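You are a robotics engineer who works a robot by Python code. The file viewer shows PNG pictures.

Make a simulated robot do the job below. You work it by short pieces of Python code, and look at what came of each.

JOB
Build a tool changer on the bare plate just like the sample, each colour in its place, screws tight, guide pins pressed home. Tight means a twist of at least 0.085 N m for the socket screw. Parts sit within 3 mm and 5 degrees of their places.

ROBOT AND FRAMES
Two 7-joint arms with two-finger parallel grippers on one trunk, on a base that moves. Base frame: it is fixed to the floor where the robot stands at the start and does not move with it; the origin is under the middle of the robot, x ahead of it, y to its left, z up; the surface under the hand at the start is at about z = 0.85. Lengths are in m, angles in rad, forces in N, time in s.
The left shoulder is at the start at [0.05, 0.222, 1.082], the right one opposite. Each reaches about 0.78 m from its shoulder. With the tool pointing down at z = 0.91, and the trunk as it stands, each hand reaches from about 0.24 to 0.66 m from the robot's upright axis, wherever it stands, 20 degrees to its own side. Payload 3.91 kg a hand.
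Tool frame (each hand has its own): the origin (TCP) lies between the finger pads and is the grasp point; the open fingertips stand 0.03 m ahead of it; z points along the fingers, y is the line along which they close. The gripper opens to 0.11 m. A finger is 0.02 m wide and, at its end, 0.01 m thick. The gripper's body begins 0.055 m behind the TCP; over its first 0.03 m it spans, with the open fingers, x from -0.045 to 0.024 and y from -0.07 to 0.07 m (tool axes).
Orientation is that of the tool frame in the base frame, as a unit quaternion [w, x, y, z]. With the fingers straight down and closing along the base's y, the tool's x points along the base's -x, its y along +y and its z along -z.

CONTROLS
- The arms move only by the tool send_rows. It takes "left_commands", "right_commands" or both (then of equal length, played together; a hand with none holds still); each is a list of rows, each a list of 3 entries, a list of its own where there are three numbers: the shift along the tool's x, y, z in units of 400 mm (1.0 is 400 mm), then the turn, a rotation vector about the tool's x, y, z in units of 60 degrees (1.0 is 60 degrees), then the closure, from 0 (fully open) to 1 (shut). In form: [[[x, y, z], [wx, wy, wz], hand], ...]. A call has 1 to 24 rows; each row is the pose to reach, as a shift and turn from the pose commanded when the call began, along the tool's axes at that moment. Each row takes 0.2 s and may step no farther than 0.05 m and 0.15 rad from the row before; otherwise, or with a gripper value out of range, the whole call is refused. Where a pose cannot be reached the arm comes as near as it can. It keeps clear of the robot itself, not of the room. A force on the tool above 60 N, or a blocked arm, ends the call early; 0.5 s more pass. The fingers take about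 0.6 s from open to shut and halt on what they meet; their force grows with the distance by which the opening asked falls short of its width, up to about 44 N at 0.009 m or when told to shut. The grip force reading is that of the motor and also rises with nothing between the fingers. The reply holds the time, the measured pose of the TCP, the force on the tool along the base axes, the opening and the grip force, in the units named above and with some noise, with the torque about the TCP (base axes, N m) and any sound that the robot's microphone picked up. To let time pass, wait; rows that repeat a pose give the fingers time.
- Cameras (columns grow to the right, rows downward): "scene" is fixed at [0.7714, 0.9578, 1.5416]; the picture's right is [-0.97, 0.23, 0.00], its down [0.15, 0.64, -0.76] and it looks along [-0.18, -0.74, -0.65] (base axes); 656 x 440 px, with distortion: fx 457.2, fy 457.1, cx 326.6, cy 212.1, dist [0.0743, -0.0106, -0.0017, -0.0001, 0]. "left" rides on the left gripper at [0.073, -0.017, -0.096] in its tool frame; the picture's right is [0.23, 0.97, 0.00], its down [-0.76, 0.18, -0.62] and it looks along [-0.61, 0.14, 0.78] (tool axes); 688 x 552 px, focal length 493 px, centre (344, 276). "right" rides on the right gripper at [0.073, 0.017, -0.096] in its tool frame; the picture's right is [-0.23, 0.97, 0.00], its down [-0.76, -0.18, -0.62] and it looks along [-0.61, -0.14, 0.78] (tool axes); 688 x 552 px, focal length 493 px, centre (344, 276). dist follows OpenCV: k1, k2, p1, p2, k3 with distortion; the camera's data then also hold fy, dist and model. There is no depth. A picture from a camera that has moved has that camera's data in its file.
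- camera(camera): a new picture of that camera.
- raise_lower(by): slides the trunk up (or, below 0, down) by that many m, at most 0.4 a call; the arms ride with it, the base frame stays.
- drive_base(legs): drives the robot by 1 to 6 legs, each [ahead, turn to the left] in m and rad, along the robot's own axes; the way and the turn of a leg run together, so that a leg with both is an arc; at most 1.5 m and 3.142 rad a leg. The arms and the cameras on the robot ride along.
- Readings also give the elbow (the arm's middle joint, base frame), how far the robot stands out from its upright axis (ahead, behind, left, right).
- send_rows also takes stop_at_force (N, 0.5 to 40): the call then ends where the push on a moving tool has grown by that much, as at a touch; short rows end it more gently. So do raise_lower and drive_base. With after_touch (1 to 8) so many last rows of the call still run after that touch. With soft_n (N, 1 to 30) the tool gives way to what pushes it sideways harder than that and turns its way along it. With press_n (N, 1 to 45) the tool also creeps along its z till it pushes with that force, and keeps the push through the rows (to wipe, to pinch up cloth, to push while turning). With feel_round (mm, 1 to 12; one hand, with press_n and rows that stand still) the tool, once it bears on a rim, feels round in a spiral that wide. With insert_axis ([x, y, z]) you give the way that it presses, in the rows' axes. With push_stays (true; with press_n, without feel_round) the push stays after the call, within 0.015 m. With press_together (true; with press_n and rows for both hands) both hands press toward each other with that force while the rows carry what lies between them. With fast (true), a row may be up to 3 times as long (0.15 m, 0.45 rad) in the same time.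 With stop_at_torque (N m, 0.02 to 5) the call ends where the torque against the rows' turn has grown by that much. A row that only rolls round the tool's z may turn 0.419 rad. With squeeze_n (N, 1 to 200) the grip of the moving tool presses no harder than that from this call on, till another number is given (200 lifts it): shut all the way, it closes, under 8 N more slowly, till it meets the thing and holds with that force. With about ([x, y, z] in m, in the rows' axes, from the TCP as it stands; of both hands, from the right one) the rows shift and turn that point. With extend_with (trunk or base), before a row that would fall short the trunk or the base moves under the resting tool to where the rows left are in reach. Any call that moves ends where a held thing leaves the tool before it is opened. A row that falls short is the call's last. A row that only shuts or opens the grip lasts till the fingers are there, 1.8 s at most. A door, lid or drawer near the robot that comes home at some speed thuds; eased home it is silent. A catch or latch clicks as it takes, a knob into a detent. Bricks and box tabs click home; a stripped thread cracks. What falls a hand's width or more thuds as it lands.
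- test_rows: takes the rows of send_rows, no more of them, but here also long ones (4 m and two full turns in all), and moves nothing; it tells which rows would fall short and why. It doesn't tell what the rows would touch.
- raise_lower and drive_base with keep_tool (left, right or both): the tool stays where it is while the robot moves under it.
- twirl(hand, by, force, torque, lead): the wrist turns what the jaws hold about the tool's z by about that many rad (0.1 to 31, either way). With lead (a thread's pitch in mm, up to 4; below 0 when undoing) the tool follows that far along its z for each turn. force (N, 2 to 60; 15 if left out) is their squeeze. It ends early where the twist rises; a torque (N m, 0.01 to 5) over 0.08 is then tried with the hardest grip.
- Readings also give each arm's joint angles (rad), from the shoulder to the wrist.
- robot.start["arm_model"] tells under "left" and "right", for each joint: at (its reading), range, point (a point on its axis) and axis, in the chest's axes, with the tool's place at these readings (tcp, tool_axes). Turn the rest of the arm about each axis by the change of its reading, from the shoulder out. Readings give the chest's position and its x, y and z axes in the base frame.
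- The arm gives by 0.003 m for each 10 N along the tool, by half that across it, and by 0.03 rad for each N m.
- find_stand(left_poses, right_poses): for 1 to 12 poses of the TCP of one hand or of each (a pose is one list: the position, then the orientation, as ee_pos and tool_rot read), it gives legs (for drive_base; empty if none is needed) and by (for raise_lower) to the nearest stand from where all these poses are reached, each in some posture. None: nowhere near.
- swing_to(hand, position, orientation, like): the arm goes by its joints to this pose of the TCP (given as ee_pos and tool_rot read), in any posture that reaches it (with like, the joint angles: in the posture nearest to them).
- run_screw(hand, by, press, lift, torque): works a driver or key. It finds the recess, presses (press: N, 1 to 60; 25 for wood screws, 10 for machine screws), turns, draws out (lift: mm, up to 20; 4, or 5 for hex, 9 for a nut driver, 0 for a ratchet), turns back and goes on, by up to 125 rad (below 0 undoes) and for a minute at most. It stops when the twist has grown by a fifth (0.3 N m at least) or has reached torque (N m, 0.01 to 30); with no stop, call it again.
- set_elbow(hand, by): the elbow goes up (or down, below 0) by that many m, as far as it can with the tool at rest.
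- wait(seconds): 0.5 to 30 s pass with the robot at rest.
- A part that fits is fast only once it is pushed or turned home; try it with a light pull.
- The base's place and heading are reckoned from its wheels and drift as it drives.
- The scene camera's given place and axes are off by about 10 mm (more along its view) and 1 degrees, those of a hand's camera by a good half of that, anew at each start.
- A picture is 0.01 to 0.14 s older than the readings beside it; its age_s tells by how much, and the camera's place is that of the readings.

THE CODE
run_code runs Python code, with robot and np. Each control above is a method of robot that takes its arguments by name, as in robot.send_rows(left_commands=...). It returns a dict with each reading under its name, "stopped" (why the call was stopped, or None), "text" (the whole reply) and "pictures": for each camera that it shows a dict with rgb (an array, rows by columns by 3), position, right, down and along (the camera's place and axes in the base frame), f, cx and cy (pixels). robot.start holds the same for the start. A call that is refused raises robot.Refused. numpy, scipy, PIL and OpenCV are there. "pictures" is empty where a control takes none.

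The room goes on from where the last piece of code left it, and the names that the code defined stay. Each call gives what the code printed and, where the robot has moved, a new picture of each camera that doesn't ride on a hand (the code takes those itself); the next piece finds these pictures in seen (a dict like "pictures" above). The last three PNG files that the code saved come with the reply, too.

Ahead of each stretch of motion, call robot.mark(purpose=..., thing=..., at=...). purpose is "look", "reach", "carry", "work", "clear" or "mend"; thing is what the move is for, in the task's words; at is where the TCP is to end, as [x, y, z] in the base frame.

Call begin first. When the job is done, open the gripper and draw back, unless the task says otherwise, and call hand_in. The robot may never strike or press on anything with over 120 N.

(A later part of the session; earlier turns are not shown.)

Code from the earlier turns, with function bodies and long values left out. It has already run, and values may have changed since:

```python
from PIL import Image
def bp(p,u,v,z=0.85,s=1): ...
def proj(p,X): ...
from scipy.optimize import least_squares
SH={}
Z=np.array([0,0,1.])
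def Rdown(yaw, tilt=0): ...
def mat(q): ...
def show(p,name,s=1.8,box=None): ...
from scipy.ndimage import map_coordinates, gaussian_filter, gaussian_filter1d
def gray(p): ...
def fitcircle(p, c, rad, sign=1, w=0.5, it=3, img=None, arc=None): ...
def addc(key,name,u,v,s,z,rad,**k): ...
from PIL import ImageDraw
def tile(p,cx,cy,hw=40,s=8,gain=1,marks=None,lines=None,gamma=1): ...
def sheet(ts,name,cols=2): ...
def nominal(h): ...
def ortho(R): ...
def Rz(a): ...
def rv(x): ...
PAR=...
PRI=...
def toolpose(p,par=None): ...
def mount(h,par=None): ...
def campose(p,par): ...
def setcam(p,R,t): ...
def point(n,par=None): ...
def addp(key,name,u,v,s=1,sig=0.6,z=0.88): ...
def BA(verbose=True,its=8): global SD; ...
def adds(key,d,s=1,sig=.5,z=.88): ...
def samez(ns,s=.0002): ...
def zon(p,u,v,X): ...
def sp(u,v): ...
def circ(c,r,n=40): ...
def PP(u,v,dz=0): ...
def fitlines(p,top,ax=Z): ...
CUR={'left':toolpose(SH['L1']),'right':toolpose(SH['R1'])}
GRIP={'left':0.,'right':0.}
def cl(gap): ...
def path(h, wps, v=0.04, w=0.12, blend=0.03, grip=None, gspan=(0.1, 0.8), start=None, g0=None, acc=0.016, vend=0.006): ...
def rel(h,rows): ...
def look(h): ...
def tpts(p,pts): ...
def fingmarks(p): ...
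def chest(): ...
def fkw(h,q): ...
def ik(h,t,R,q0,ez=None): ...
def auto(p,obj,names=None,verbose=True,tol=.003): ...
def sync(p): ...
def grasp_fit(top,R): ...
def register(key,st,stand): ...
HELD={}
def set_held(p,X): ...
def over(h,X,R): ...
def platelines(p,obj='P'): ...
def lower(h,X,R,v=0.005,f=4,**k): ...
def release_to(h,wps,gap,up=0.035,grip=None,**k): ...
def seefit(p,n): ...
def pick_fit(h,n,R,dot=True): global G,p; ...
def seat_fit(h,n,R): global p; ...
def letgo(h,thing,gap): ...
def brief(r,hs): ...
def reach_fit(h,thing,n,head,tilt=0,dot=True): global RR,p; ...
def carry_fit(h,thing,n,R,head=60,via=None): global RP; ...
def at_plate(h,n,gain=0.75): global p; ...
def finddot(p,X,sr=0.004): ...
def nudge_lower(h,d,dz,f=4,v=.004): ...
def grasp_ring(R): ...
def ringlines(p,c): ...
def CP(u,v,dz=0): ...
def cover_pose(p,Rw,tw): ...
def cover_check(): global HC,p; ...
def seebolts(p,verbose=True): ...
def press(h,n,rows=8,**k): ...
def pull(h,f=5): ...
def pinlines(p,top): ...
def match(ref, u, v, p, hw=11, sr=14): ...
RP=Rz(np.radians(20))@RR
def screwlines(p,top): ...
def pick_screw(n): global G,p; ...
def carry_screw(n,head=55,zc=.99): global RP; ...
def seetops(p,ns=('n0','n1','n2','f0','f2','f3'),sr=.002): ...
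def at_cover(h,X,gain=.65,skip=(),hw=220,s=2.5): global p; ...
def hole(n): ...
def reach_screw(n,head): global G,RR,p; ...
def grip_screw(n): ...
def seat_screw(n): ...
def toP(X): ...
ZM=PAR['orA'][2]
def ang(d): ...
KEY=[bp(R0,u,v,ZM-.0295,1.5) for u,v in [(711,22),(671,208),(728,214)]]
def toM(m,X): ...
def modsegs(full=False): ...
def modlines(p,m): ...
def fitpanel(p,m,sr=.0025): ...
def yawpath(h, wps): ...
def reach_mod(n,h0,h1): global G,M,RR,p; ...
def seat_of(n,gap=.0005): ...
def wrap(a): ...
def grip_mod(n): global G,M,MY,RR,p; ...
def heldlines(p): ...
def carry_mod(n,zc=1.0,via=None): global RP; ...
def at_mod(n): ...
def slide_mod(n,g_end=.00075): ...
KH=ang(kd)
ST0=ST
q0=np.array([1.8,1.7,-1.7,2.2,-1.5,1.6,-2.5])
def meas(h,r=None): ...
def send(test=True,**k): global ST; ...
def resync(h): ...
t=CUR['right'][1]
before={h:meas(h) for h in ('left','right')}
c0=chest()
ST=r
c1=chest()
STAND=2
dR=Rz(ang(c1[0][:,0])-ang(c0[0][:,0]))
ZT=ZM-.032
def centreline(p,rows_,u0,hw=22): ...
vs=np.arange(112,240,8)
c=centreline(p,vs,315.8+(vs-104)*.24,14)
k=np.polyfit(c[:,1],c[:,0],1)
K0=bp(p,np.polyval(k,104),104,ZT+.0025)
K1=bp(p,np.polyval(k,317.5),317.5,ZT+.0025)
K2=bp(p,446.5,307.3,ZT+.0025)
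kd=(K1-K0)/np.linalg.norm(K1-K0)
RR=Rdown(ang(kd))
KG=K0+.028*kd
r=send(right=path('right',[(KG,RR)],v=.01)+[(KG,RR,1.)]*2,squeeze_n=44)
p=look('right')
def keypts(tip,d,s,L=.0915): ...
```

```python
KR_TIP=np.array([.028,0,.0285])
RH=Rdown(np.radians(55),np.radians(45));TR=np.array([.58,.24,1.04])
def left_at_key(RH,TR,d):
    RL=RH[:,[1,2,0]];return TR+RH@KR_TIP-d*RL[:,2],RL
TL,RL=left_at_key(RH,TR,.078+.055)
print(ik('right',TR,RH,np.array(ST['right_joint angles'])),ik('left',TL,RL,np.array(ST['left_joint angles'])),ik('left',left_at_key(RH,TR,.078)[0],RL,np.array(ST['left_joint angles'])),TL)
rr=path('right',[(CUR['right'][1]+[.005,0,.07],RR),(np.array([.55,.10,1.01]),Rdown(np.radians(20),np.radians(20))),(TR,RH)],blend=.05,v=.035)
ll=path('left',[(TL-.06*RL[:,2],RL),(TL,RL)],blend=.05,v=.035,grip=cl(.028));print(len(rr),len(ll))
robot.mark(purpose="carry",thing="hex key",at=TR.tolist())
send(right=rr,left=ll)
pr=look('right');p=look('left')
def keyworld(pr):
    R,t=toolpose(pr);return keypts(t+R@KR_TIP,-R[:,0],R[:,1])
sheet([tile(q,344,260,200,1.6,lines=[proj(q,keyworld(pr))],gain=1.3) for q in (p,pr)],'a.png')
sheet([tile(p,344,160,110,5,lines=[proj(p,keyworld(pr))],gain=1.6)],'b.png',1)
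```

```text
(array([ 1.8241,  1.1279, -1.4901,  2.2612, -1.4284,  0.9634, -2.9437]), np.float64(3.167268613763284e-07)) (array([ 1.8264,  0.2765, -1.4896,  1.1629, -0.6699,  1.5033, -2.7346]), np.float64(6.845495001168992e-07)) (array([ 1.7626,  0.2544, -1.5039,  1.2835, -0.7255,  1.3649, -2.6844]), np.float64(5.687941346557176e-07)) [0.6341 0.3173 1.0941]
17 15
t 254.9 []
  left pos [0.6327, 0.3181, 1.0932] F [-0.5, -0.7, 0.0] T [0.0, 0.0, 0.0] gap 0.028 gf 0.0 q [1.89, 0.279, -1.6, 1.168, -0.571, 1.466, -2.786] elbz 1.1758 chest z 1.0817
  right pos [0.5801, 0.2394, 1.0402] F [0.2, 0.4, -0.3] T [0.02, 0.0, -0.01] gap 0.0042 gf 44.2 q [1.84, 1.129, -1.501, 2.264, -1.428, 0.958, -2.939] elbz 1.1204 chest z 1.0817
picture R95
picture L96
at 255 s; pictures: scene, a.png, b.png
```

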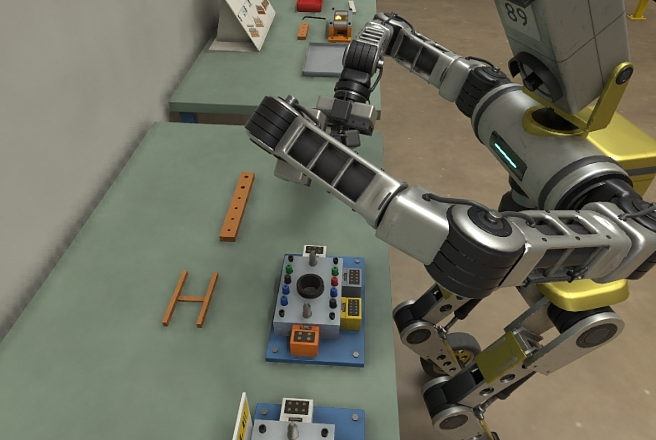

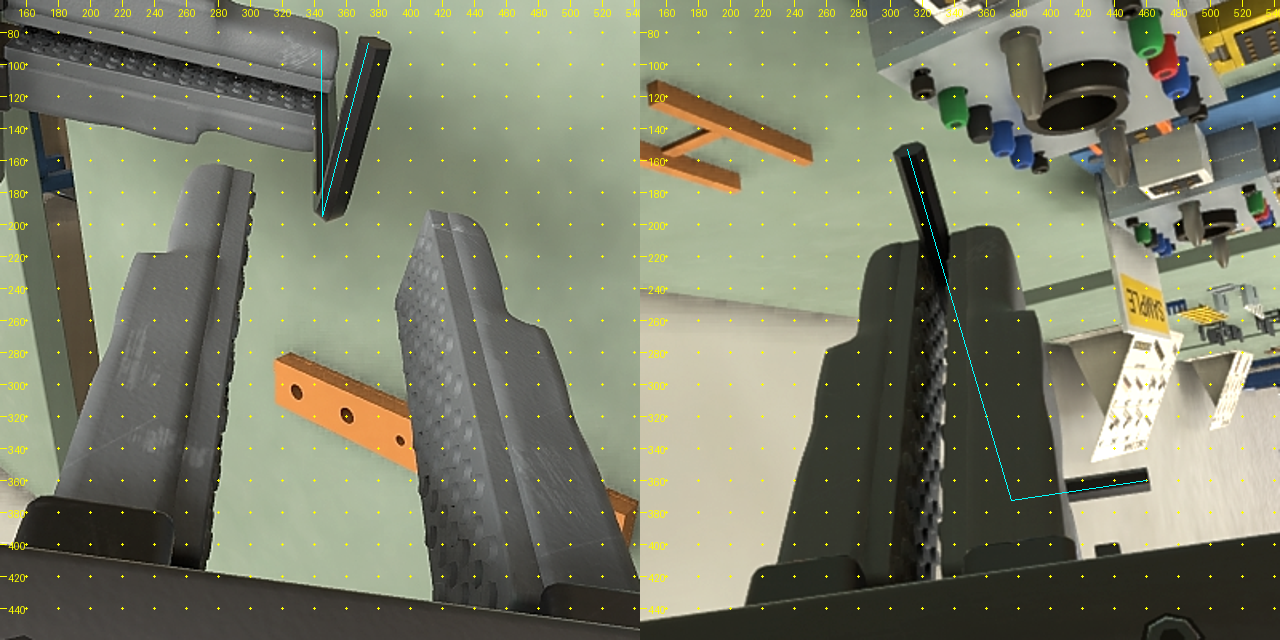

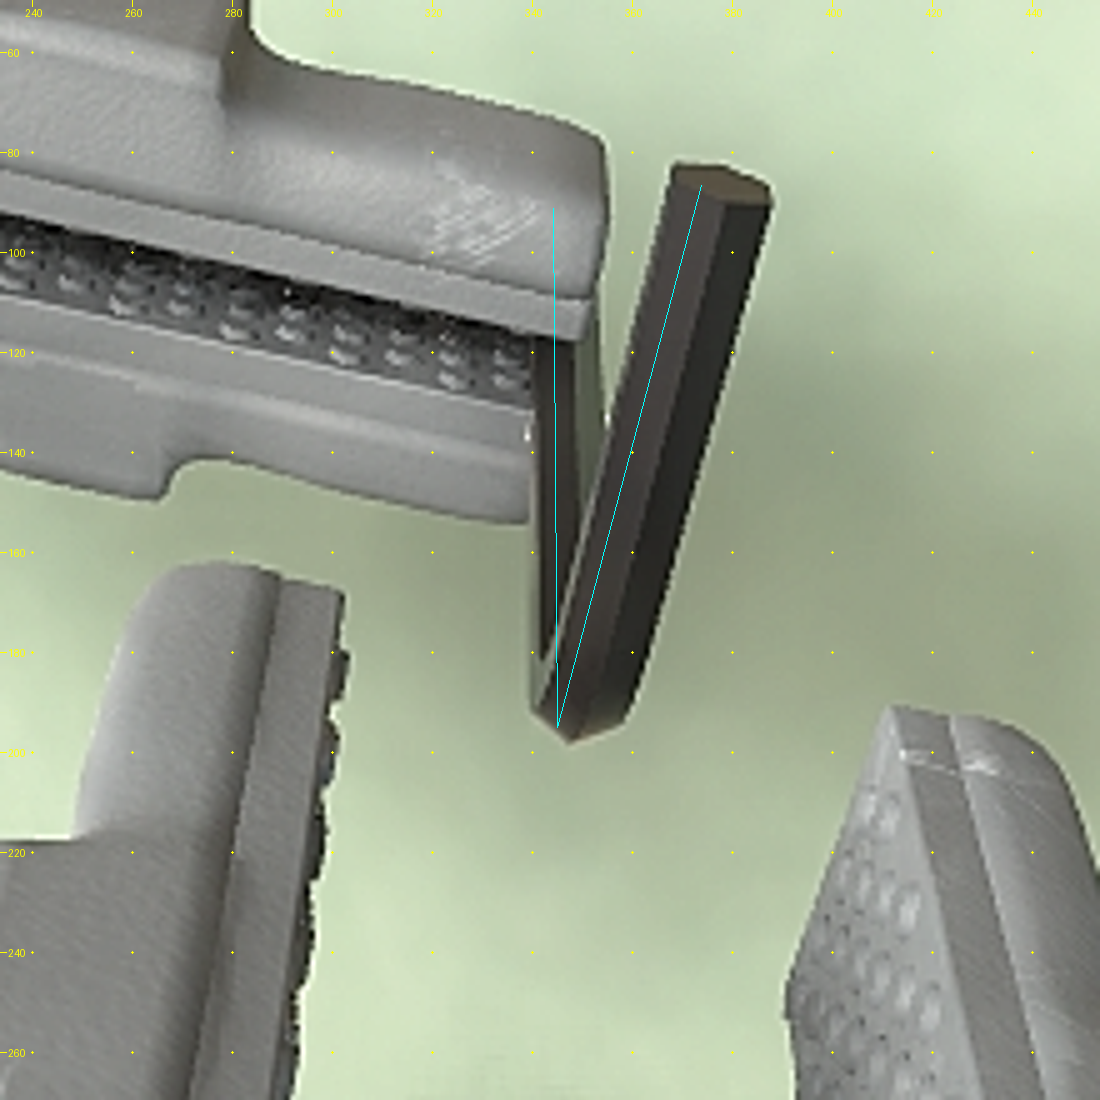

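```python
Rl,tl=toolpose(p);K=keyworld(pr)
s=least_squares(lambda x:np.r_[(proj(p,K[1:]+x)-[[349.5,194.3],[378,86.3]]).ravel()/.6,x/.001],np.zeros(3));K=K+s.x
print((K-tl)@Rl,'shift',s.x@Rl)
tip_t=(K[0]-tl)@Rl;mid_t=(.3*K[0]+.7*K[1]-tl)@Rl
R,t=CUR['left'];G=t+R@[mid_t[0],mid_t[1],tip_t[2]-.078]
robot.mark(purpose="reach",thing="hex key",at=G.tolist())
rows=path('left',[(G,R)],v=.018)
send(left=rows+[(G,R,1.)],squeeze_n=200)
pr=look('right');p=look('left')
KL_TIP=np.array([0,0,.078])
def keyleft(p):
    R,t=toolpose(p);return keypts(t+R@KL_TIP,-R[:,2],R[:,0])
sheet([tile(p,344,220,120,3,lines=[proj(p,keyleft(p))],gain=1.5),tile(pr,380,280,150,2.4,lines=[proj(pr,keyworld(pr))],gain=1.8)],'a.png')
```

```text
[[-0.0012  0.0005  0.1327]
 [-0.0011  0.0004  0.0412]
 [ 0.0309  0.0004  0.0412]] shift [0.0002 0.0012 0.0005]
t 257.3 []
  left pos [0.6109, 0.2834, 1.0538] F [-1.1, -1.5, 0.7] T [-0.07, 0.04, -0.03] gap 0.0045 gf 44.0 q [1.85, 0.25, -1.644, 1.279, -0.59, 1.314, -2.761] elbz 1.1634 chest z 1.082
picture R97
picture L98
at 257 s; pictures: scene, a.png
```

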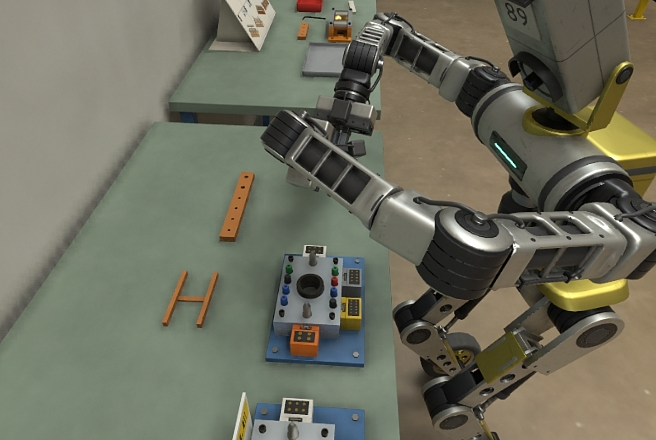

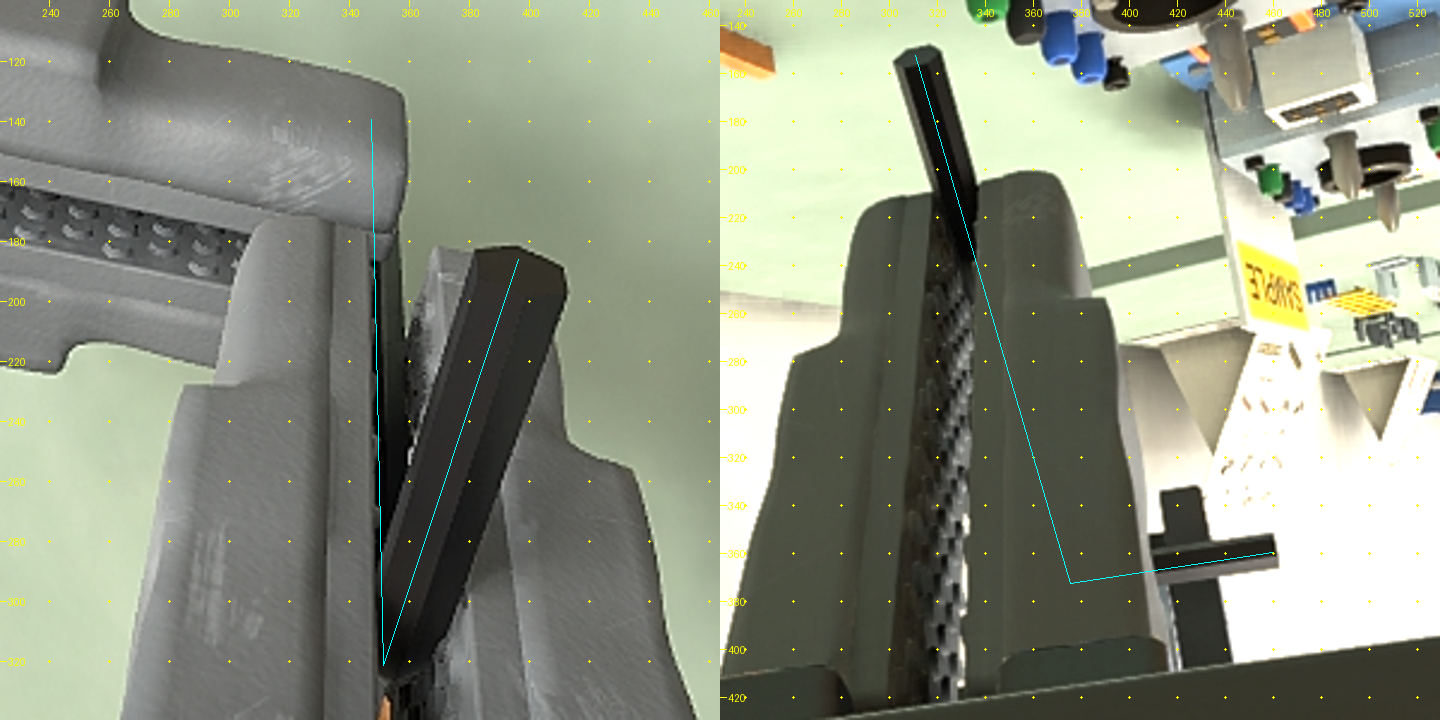

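```python
HAND_L=(CUR['left'][0].copy(),CUR['left'][1].copy());HAND_R=(CUR['right'][0].copy(),CUR['right'][1].copy())
letgo('right','hex key',.026)
pr=look('right');pl=look('left')
sheet([tile(pr,344,270,140,4,lines=[proj(pr,keyworld(pr))],gain=1.8)],'b.png',1)
R,t=CUR['right'];RBACK=t-.10*R[:,2]
robot.mark(purpose="clear",thing="hex key",at=RBACK.tolist())
send(right=path('right',[(RBACK,R)]))
HELD['left']=KL_TIP.copy()
def head(n): return point('P'+n)+.0144*Z
def socket_dir(key,n,z=.0144):
    q=SH[key];X=point('P'+n)+z*Z;g=np.arange(-.007,.007,.00004);gx,gy=np.meshgrid(g,-g);uv=proj(q,X+np.stack([gx.ravel(),gy.ravel(),0*gx.ravel()],1))
    a=np.stack([map_coordinates(q['rgb'][...,i].astype(float),uv[:,::-1].T,order=3).reshape(gx.shape) for i in range(3)],-1)
    im=Image.fromarray(np.clip(a*3,0,255).astype(np.uint8));d=ImageDraw.Draw(im);d.line([170,175,180,175],fill='cyan');d.line([175,170,175,180],fill='cyan');d.text((3,3),key+n,fill='red');return im
sheet([socket_dir(*a) for a in [('R83','s0'),('R92','s0'),('R87','s1'),('R91','s2'),('R92','s2'),('R67','s3')]],'a.png',3)
```

```text
t 257.9 []
  right pos [0.58, 0.2399, 1.0404] F [0.2, -0.2, 0.0] T [0.04, -0.02, 0.0] gap 0.0263 gf 0.1 q [1.834, 1.129, -1.499, 2.26, -1.422, 0.956, -2.953] elbz 1.1207 chest z 1.0821
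picture R99
picture L100
t 259.6 []
  right pos [0.5386, 0.181, 1.1108] F [0.0, -0.3, -0.9] T [0.01, 0.03, 0.04] gap 0.0263 gf 0.0 q [1.344, 1.19, -0.621, 2.243, -1.237, 1.403, -3.016] elbz 1.0724 chest z 1.0824
at 260 s; pictures: scene, b.png, a.png
```

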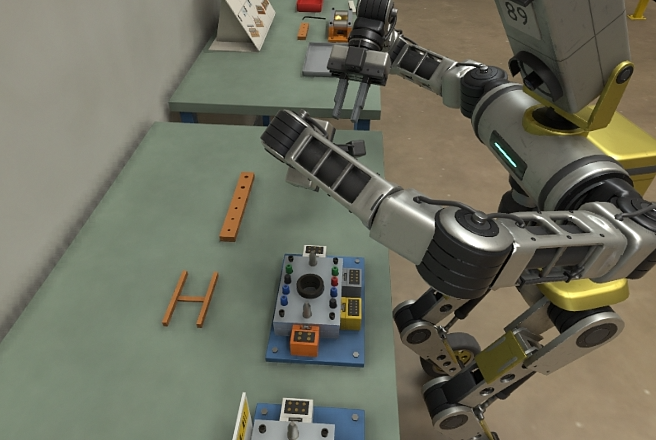

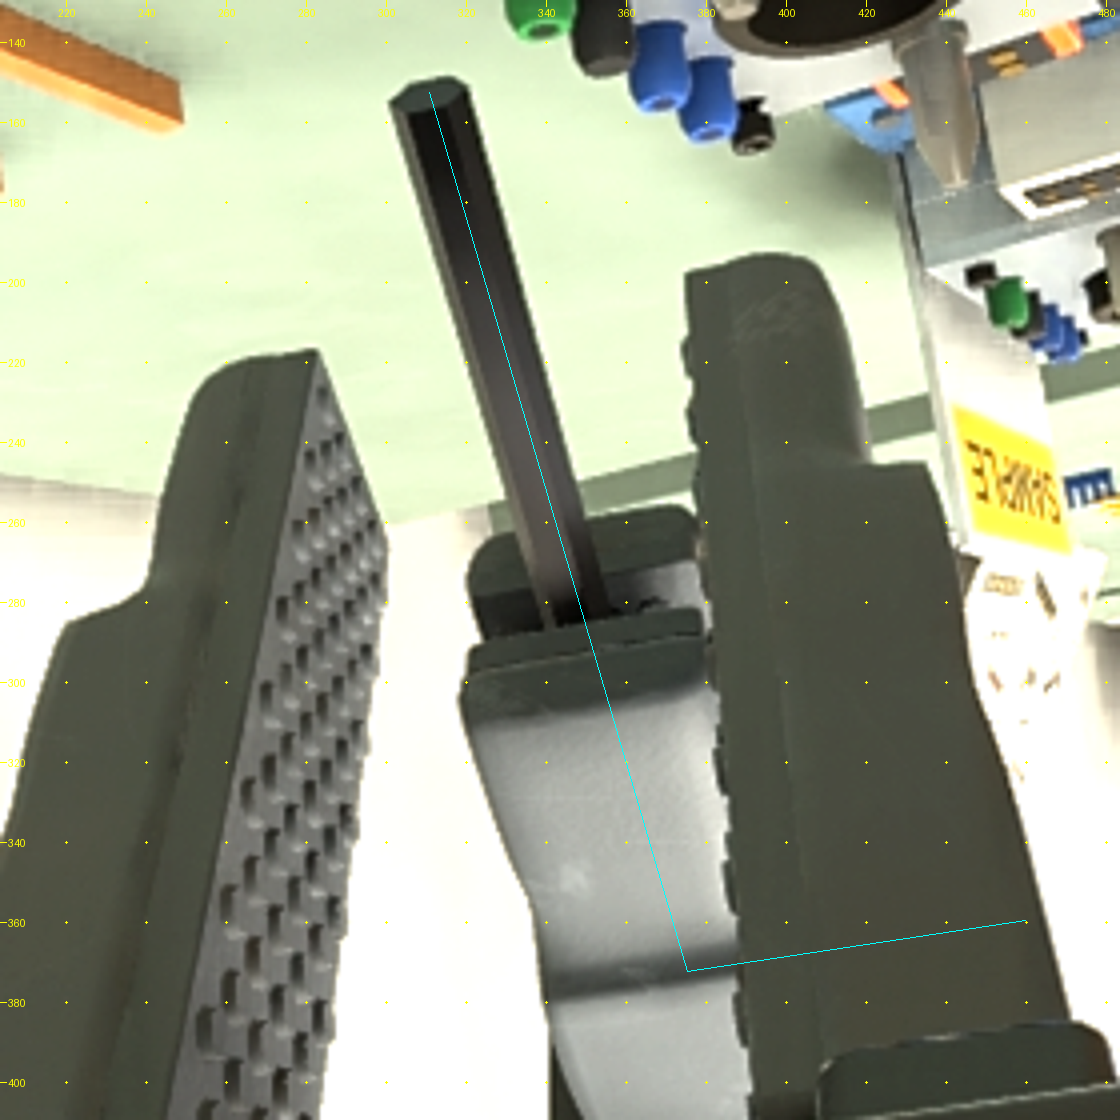

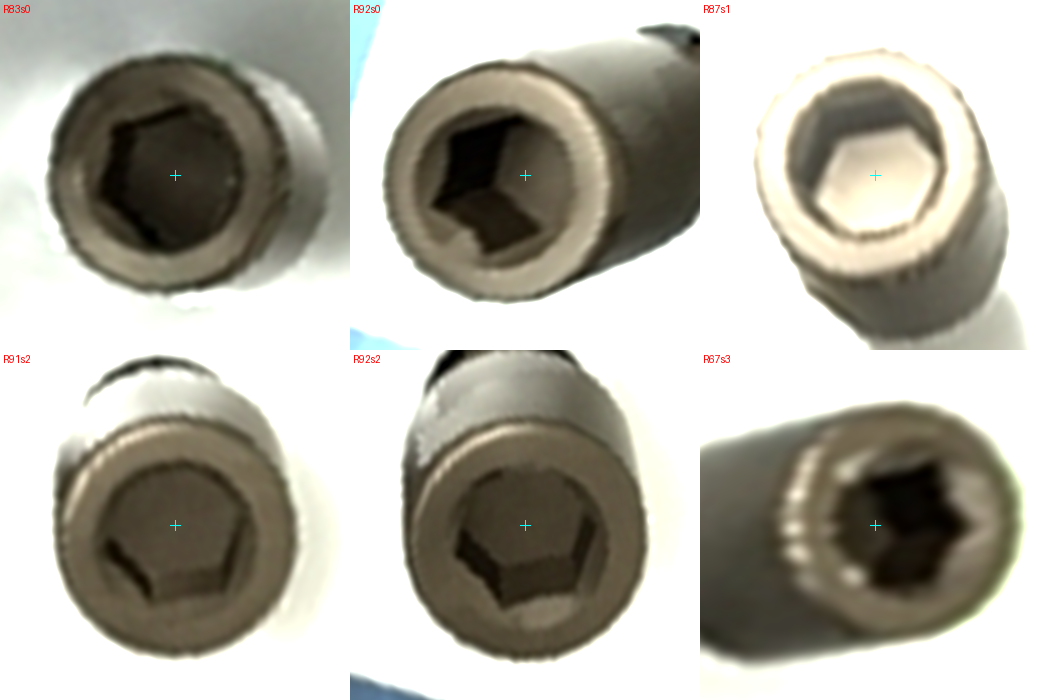

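```python
HEX=dict(s0=18,s1=11,s2=11,s3=5)
def head(n): return point('P'+n)+.0155*Z
def heldlines(p): return [proj(p,keyleft(p))]+[proj(p,circ(head(n),.005)) for n in HEX if (head(n)-p['position'])@p['along']>.04]
def at_head(n,gain=.7):
    at_cover('left',head(n),gain=gain)
    R,t=toolpose(p)
    sheet([tile(p,348,140,45,9,lines=[proj(p,circ(t+R@HELD['left'],.0028)),proj(p,circ(head(n),.005))],gain=2)],'b.png',1)
RK=Rdown(np.radians(HEX['s0']));A=over('left',head('s0')+.009*Z,RK)
robot.mark(purpose="carry",thing="hex key",at=A.tolist())
send(left=path('left',[(A+.055*Z,RK),(A,RK)],blend=.03,v=.03))
at_head('s0');print(PAR['st2'])
```

```text
t 262.6 []
  left pos [0.611, 0.3915, 0.9977] F [0.0, -0.6, 0.6] T [-0.02, 0.02, 0.02] gap 0.0045 gf 43.9 q [2.293, 0.225, -2.133, 1.651, -0.862, 1.239, -1.698] elbz 1.2654 chest z 1.0817
picture L101
L101 [('bolt1', -0.1, -0.1), ('bolt2', 0.6, -0.6)]
tops [('n1', [0.2, -0.1]), ('n2', [0.2, -0.0]), ('f0', [0.7, -0.2])]
sync [0.611  0.3909 0.997 ] aim was [0.6126 0.39   0.9976] rot diff [ 0.003  -0.0053 -0.0043]
offset [-0.0012  0.0012  0.0084]
[-0.0005  0.0013 -0.0015]
at 263 s; pictures: scene, a.png, b.png
```

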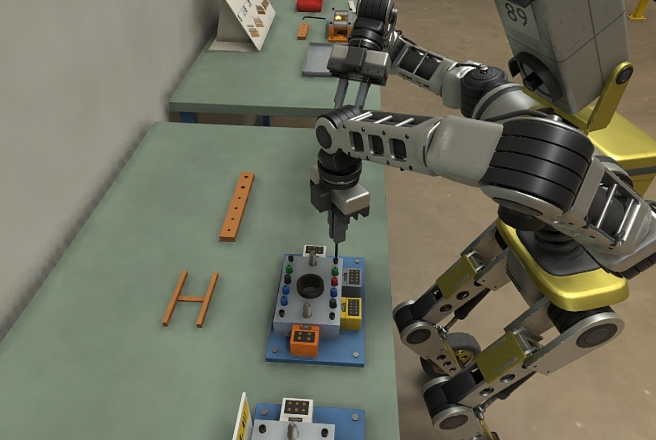

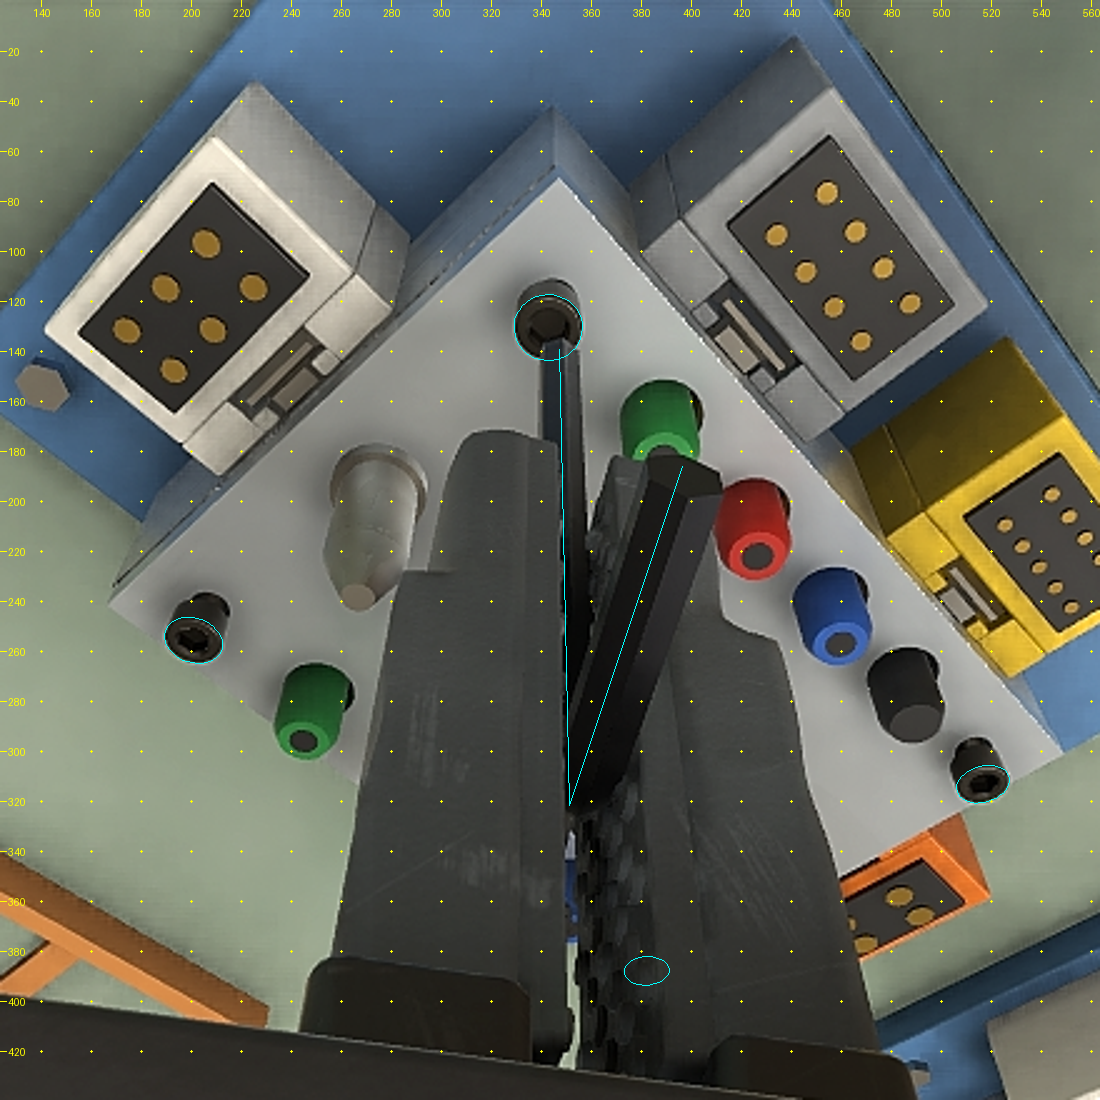

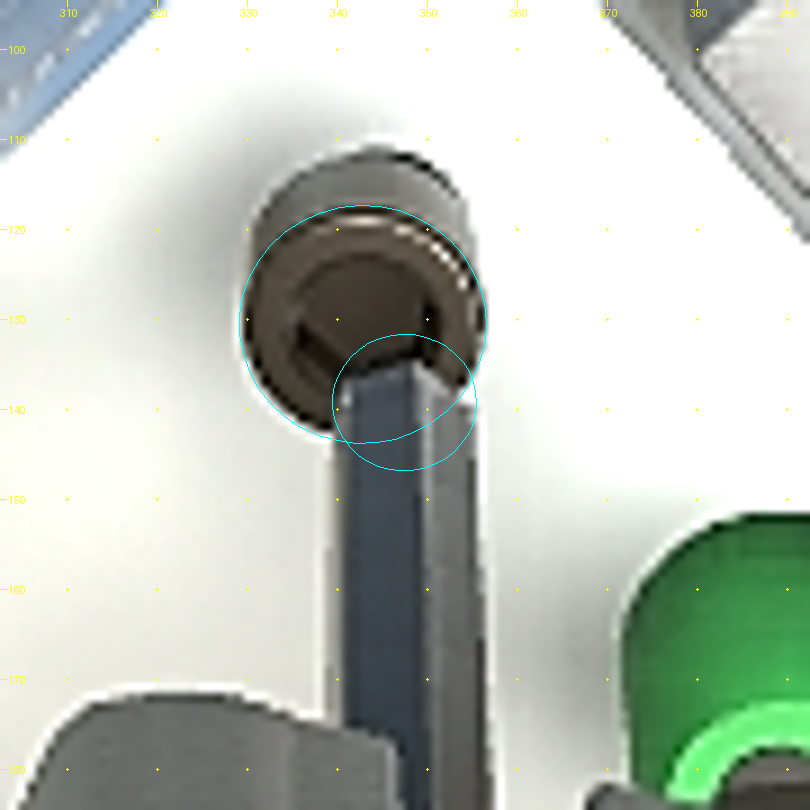

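```python
KL_TIP=np.array([-.0005,0,.0775]);HELD['left']=KL_TIP.copy()
adds(p['key'],dict(Wg0=(267,238.5)));BA(False)
def drive(n,torque=.2):
    global ST
    CUR['left']=(RK,p['aim'][1]+.75*(toolpose(p)[1]-p['aim'][1]))
    A=over('left',head(n)+.004*Z,RK)
    robot.mark(purpose="work",thing="socket screw",at=(A-.011*Z).tolist())
    send(left=path('left',[(A,RK)],v=.004))
    r=robot.run_screw(hand='left',by=35,press=10,lift=5,torque=torque);ST=r;brief(r,['left']);CUR['left']=meas('left')
    R=CUR['left'][0];print('heading',np.degrees(ang(-R[:,0])),'lean',R[:,2]);return r
r=drive('s0')
at_head('s0',1)
```

```text
t 263.4 []
  left pos [0.6128, 0.3885, 0.9907] F [0.0, -0.1, -0.2] T [0.0, 0.03, 0.02] gap 0.0045 gf 43.7 q [2.283, 0.22, -2.136, 1.651, -0.869, 1.229, -1.695] elbz 1.2687 chest z 1.0817
t 318.5 ['turned: 11.1']
  left pos [0.6115, 0.3894, 0.9907] F [-0.2, 0.0, -0.7] T [0.0, -0.02, 0.01] gap 0.0045 gf 44.1 q [1.787, 0.344, -1.515, 1.644, -1.354, 1.689, -2.267] elbz 1.1465 chest z 1.0816
heading -27.734884123318714 lean [-0.0044  0.0073 -1.    ]
picture L102
L102 [('bolt2', -0.2, -0.2)]
tops [('n0', [-0.0, -0.3]), ('n1', [-0.1, -0.3]), ('n2', [-0.0, -0.3]), ('f2', [-0.1, -0.4]), ('f3', [-0.1, -0.4])]
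sync [0.6117 0.3901 0.991 ] aim was [0.6115 0.3898 0.9907] rot diff [-0.0004  0.0003  0.0035]
offset [-0.0008  0.0004  0.0029]
at 319 s; pictures: scene, a.png, b.png
```

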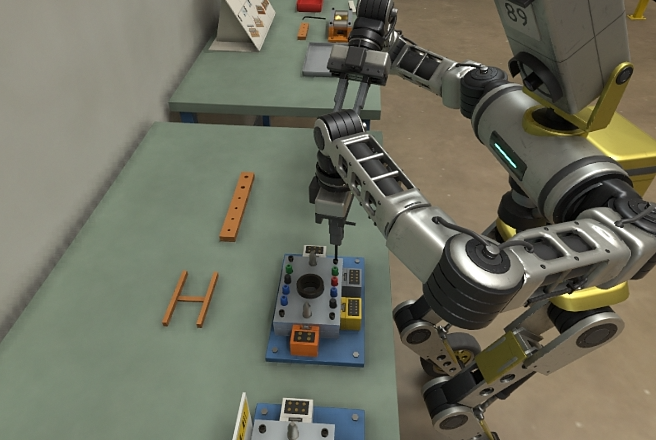

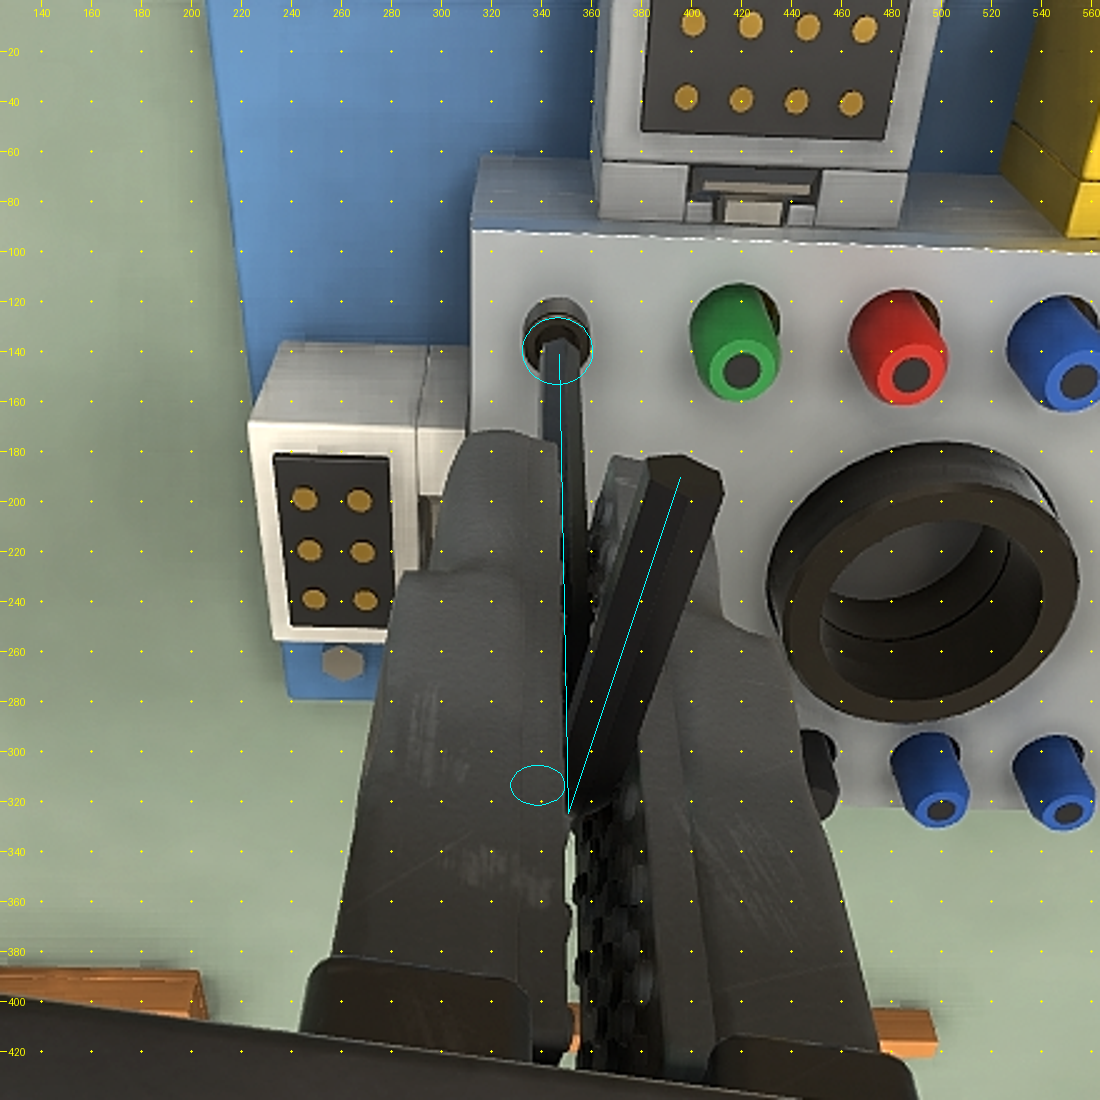

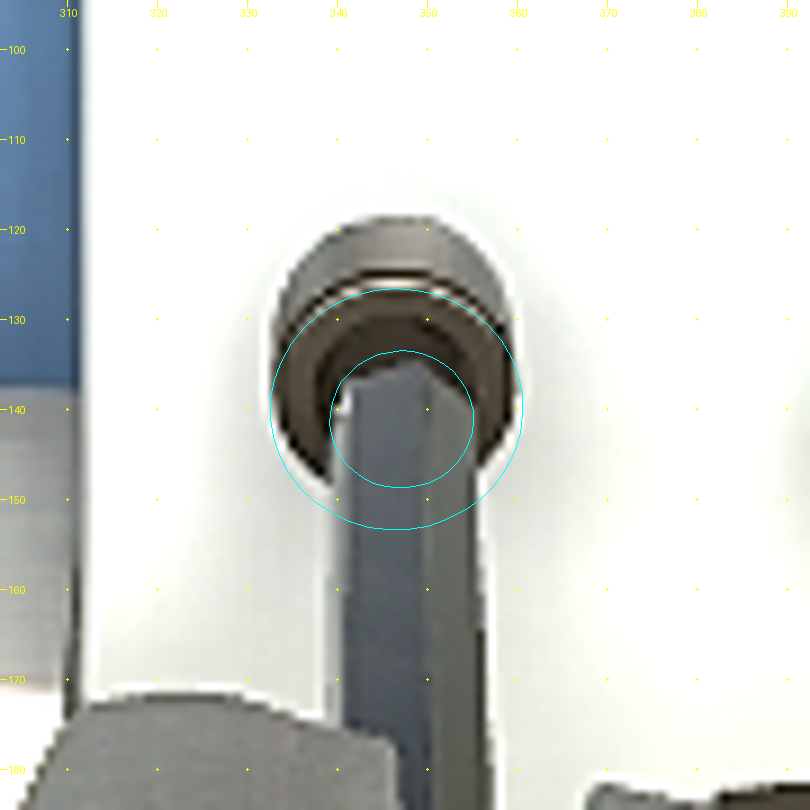

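```python
print(r['text'])
def socket_img(q,n,z,gain=3):
    X=point('P'+n)+z*Z;g=np.arange(-.007,.007,.00003);gx,gy=np.meshgrid(g,-g);uv=proj(q,X+np.stack([gx.ravel(),gy.ravel(),0*gx.ravel()],1))
    a=np.stack([map_coordinates(q['rgb'][...,i].astype(float),uv[:,::-1].T,order=3).reshape(gx.shape) for i in range(3)],-1)
    im=Image.fromarray(np.clip(a*gain,0,255).astype(np.uint8));d=ImageDraw.Draw(im);c=len(g)/2;d.line([c-5,c,c+5,c],fill='cyan');d.line([c,c-5,c,c+5],fill='cyan');d.text((3,3),q['key']+n,fill='red');return im
pr=look('right')
sheet([socket_img(p,'s0',.0135,3.5),socket_img(SH['L101'],'s0',.0155,3.5)],'a.png');show(pr,'b.png',1.6)
```

```text
time: 318.5
left_ee_pos: [0.6115, 0.3894, 0.9907]
left_tool_rot: [-0.003, 0.239, 0.971, 0.003]
left_ft_force: [-0.2, 0.0, -0.7]
left_wrist_torque: [0.0, -0.02, 0.01]
left_finger_gap: 0.0045
left_gripper_force: 44.1
left_joint angles: [1.787, 0.344, -1.515, 1.644, -1.354, 1.689, -2.267]
left_elbow: [0.5307, 0.6652, 1.1465]
right_ee_pos: [0.5387, 0.1811, 1.1112]
right_tool_rot: [0.342, -0.429, 0.817, 0.177]
right_ft_force: [0.1, -0.1, -0.1]
right_wrist_torque: [0.03, 0.0, -0.03]
right_finger_gap: 0.0263
right_gripper_force: 0.0
right_joint angles: [1.349, 1.185, -0.621, 2.239, -1.236, 1.408, -3.014]
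right_elbow: [0.3454, -0.1268, 1.0704]
trunk travel left (down, up): [-0.323, 0.159]
robot x, y, heading: [0.1892, 0.3732, -0.038]
stands out: [0.468, 0.293, 0.36, 0.565]
chest position: [0.1916, 0.3717, 1.0816]
chest axes: [[0.9993, -0.0372, 0.0], [0.0372, 0.9993, 0.0], [0.0, 0.0, 1.0]]
turned: 11.1
picture R103
at 319 s; pictures: a.png, b.png
```

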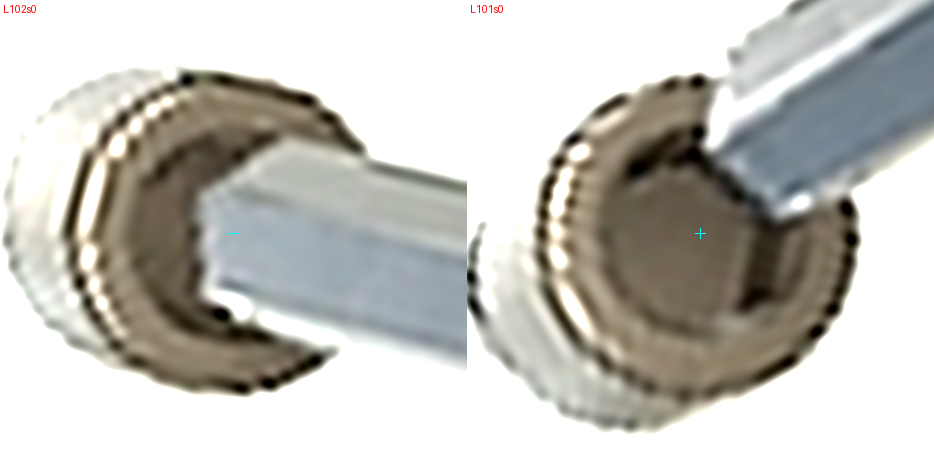

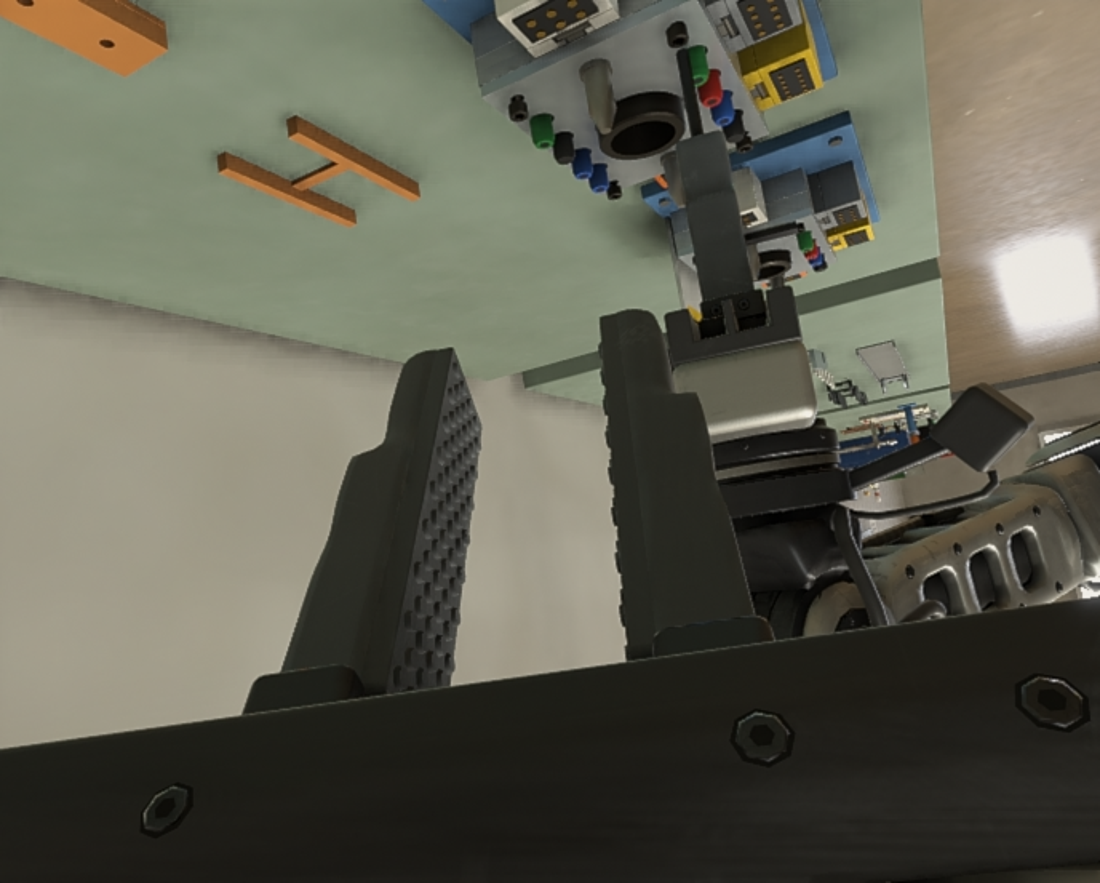

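```python
HZ=dict(s0=.0135,s1=.0155,s2=.0155,s3=.0155);HEX['s0']=-21.5;TURNED=dict(s0=11.15,s1=0,s2=0,s3=0)
def head(n): return point('P'+n)+HZ[n]*Z
def heading(h='left'): return np.degrees(ang(-CUR[h][0][:,0]))
def roll(a,step=.41,ease=True,**k):
    # a>0 tightens (about the tool's z); turns about the key's tip
    global ST
    n=int(np.ceil(abs(a)/step));w=np.ones(n)
    if ease and n>4 and step>.2: w=np.r_[.5,np.ones(n-1),.5]
    s=np.cumsum(w)/w.sum()*a
    rows=[[[0,0,0],[0,0,float(x/(np.pi/3))],1.] for x in s]
    t=robot.test_rows(left_commands=rows)['text']
    if 'fall short' in t: raise RuntimeError(t)
    R0,t0=CUR['left'];h0=ang(-meas('left')[0][:,0])
    r=robot.send_rows(left_commands=rows,about=[-.0004,0,.0775],**k);ST=r;brief(r,['left'])
    m=meas('left');done=(h0-ang(-m[0][:,0])+(.3 if a>0 else 6.))%(2*np.pi)-(.3 if a>0 else 6.)
    R=R0@Rz(done if r['stopped'] else a)
    CUR['left']=(R,m[1] if (r['stopped'] or 'press_n' in k) else t0+(R0-R)@[-.0004,0,.0775]);print('rolled',round(done,3),'heading',round(heading(),1));return r,done
def engage(n):
    global RK
    at_head(n,.7);RK=Rdown(np.radians(heading()));A=over('left',head(n),RK);t=CUR['left'][1]
    zs=np.arange(t[2]-.001,A[2]-.0052,-.002)
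    send(left=[(np.r_[A[:2],z],RK,1.) for z in np.r_[zs,A[2]-.0052]],stop_at_force=4)
    at_head(n,1);R,t=toolpose(p);d=(t+R@HELD['left']-head(n))[2];return d
roll(-np.radians(240+(HEX['s0']-heading())))
print(engage('s0'))
```

```text
t 321.3 []
  left pos [0.6115, 0.3905, 0.9911] F [0.3, 0.2, -0.4] T [0.02, -0.02, -0.01] gap 0.0045 gf 43.8 q [2.1, 0.307, -1.906, 1.646, -1.072, 1.398, 1.92] elbz 1.2224 chest z 1.0818
rolled -4.297 heading -141.5
picture L104
L104 [('bolt2', -0.3, -0.5)]
tops [('n0', [-0.5, -0.2])]
sync [0.6123 0.3909 0.9915] aim was [0.6124 0.3901 0.991 ] rot diff [-0.0042 -0.0016  0.0019]
offset [-0.0009  0.0008  0.0053]
t 323.1 ["stopped in row 6 (left hand): the force on the tool changed by as much as was asked; the commanded pose now lies on the row's line, as far along as the tool got"]
  left pos [0.6131, 0.3886, 0.9854] F [-0.4, 0.5, 0.0] T [0.01, -0.04, -0.02] gap 0.0045 gf 44.0 q [2.087, 0.304, -1.911, 1.648, -1.084, 1.388, 1.92] elbz 1.2212 chest z 1.0817
picture L105
L105 [('bolt2', 0.2, -1.5)]
tops [('n0', [0.1, -1.2])]
sync [0.6134 0.3901 0.9852] aim was [0.6132 0.3891 0.9854] rot diff [ 0.0039  0.0036 -0.003 ]
offset [ 0.0002  0.0001 -0.0009]
-0.0009479185257857958
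at 323 s; pictures: scene, a.png, b.png
```

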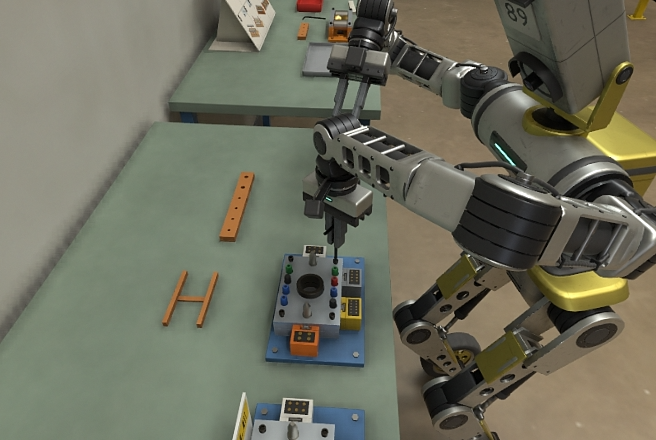

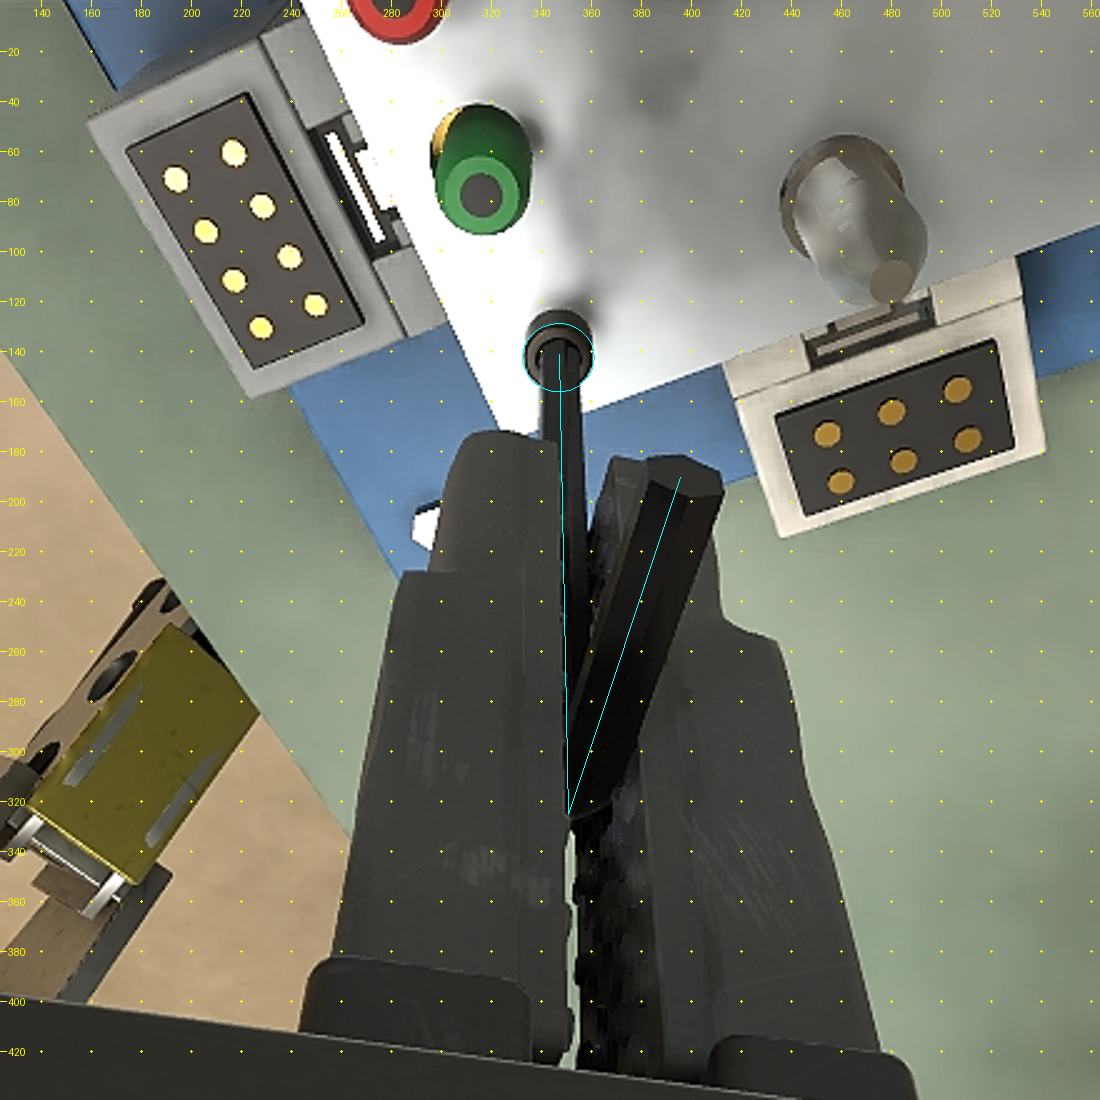

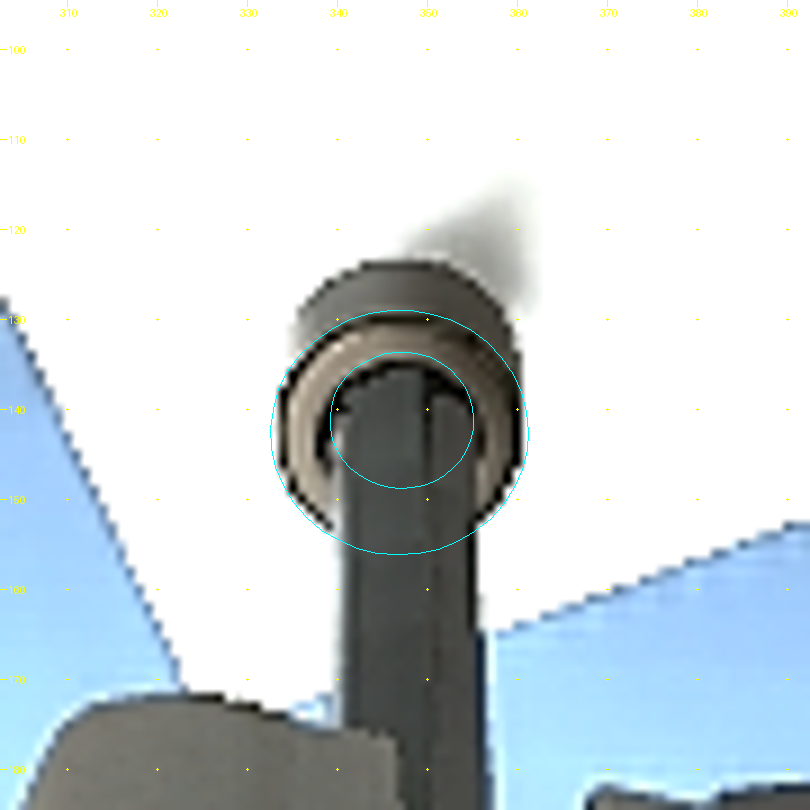

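```python
q=SH['R103'];pr=look('right')
seetops(q,sr=.003);BA(False);setcam(pr,*campose(q,PAR))
def side(q,pl,n): 
    R,t=toolpose(pl);u,v=proj(q,head(n))[0]
    return tile(q,u,max(v+5,22),22,12,gain=2,lines=[proj(q,circ(t+R@HELD['left'],.0028)),proj(q,circ(head(n),.005))])
sheet([side(q,SH['L102'],'s0'),side(pr,SH['L105'],'s0')],'a.png');sheet([socket_img(SH['L104'],'s0',.0135,3)],'b.png',1)
```

```text
picture R106
tops []
at 323 s; pictures: a.png, b.png
```

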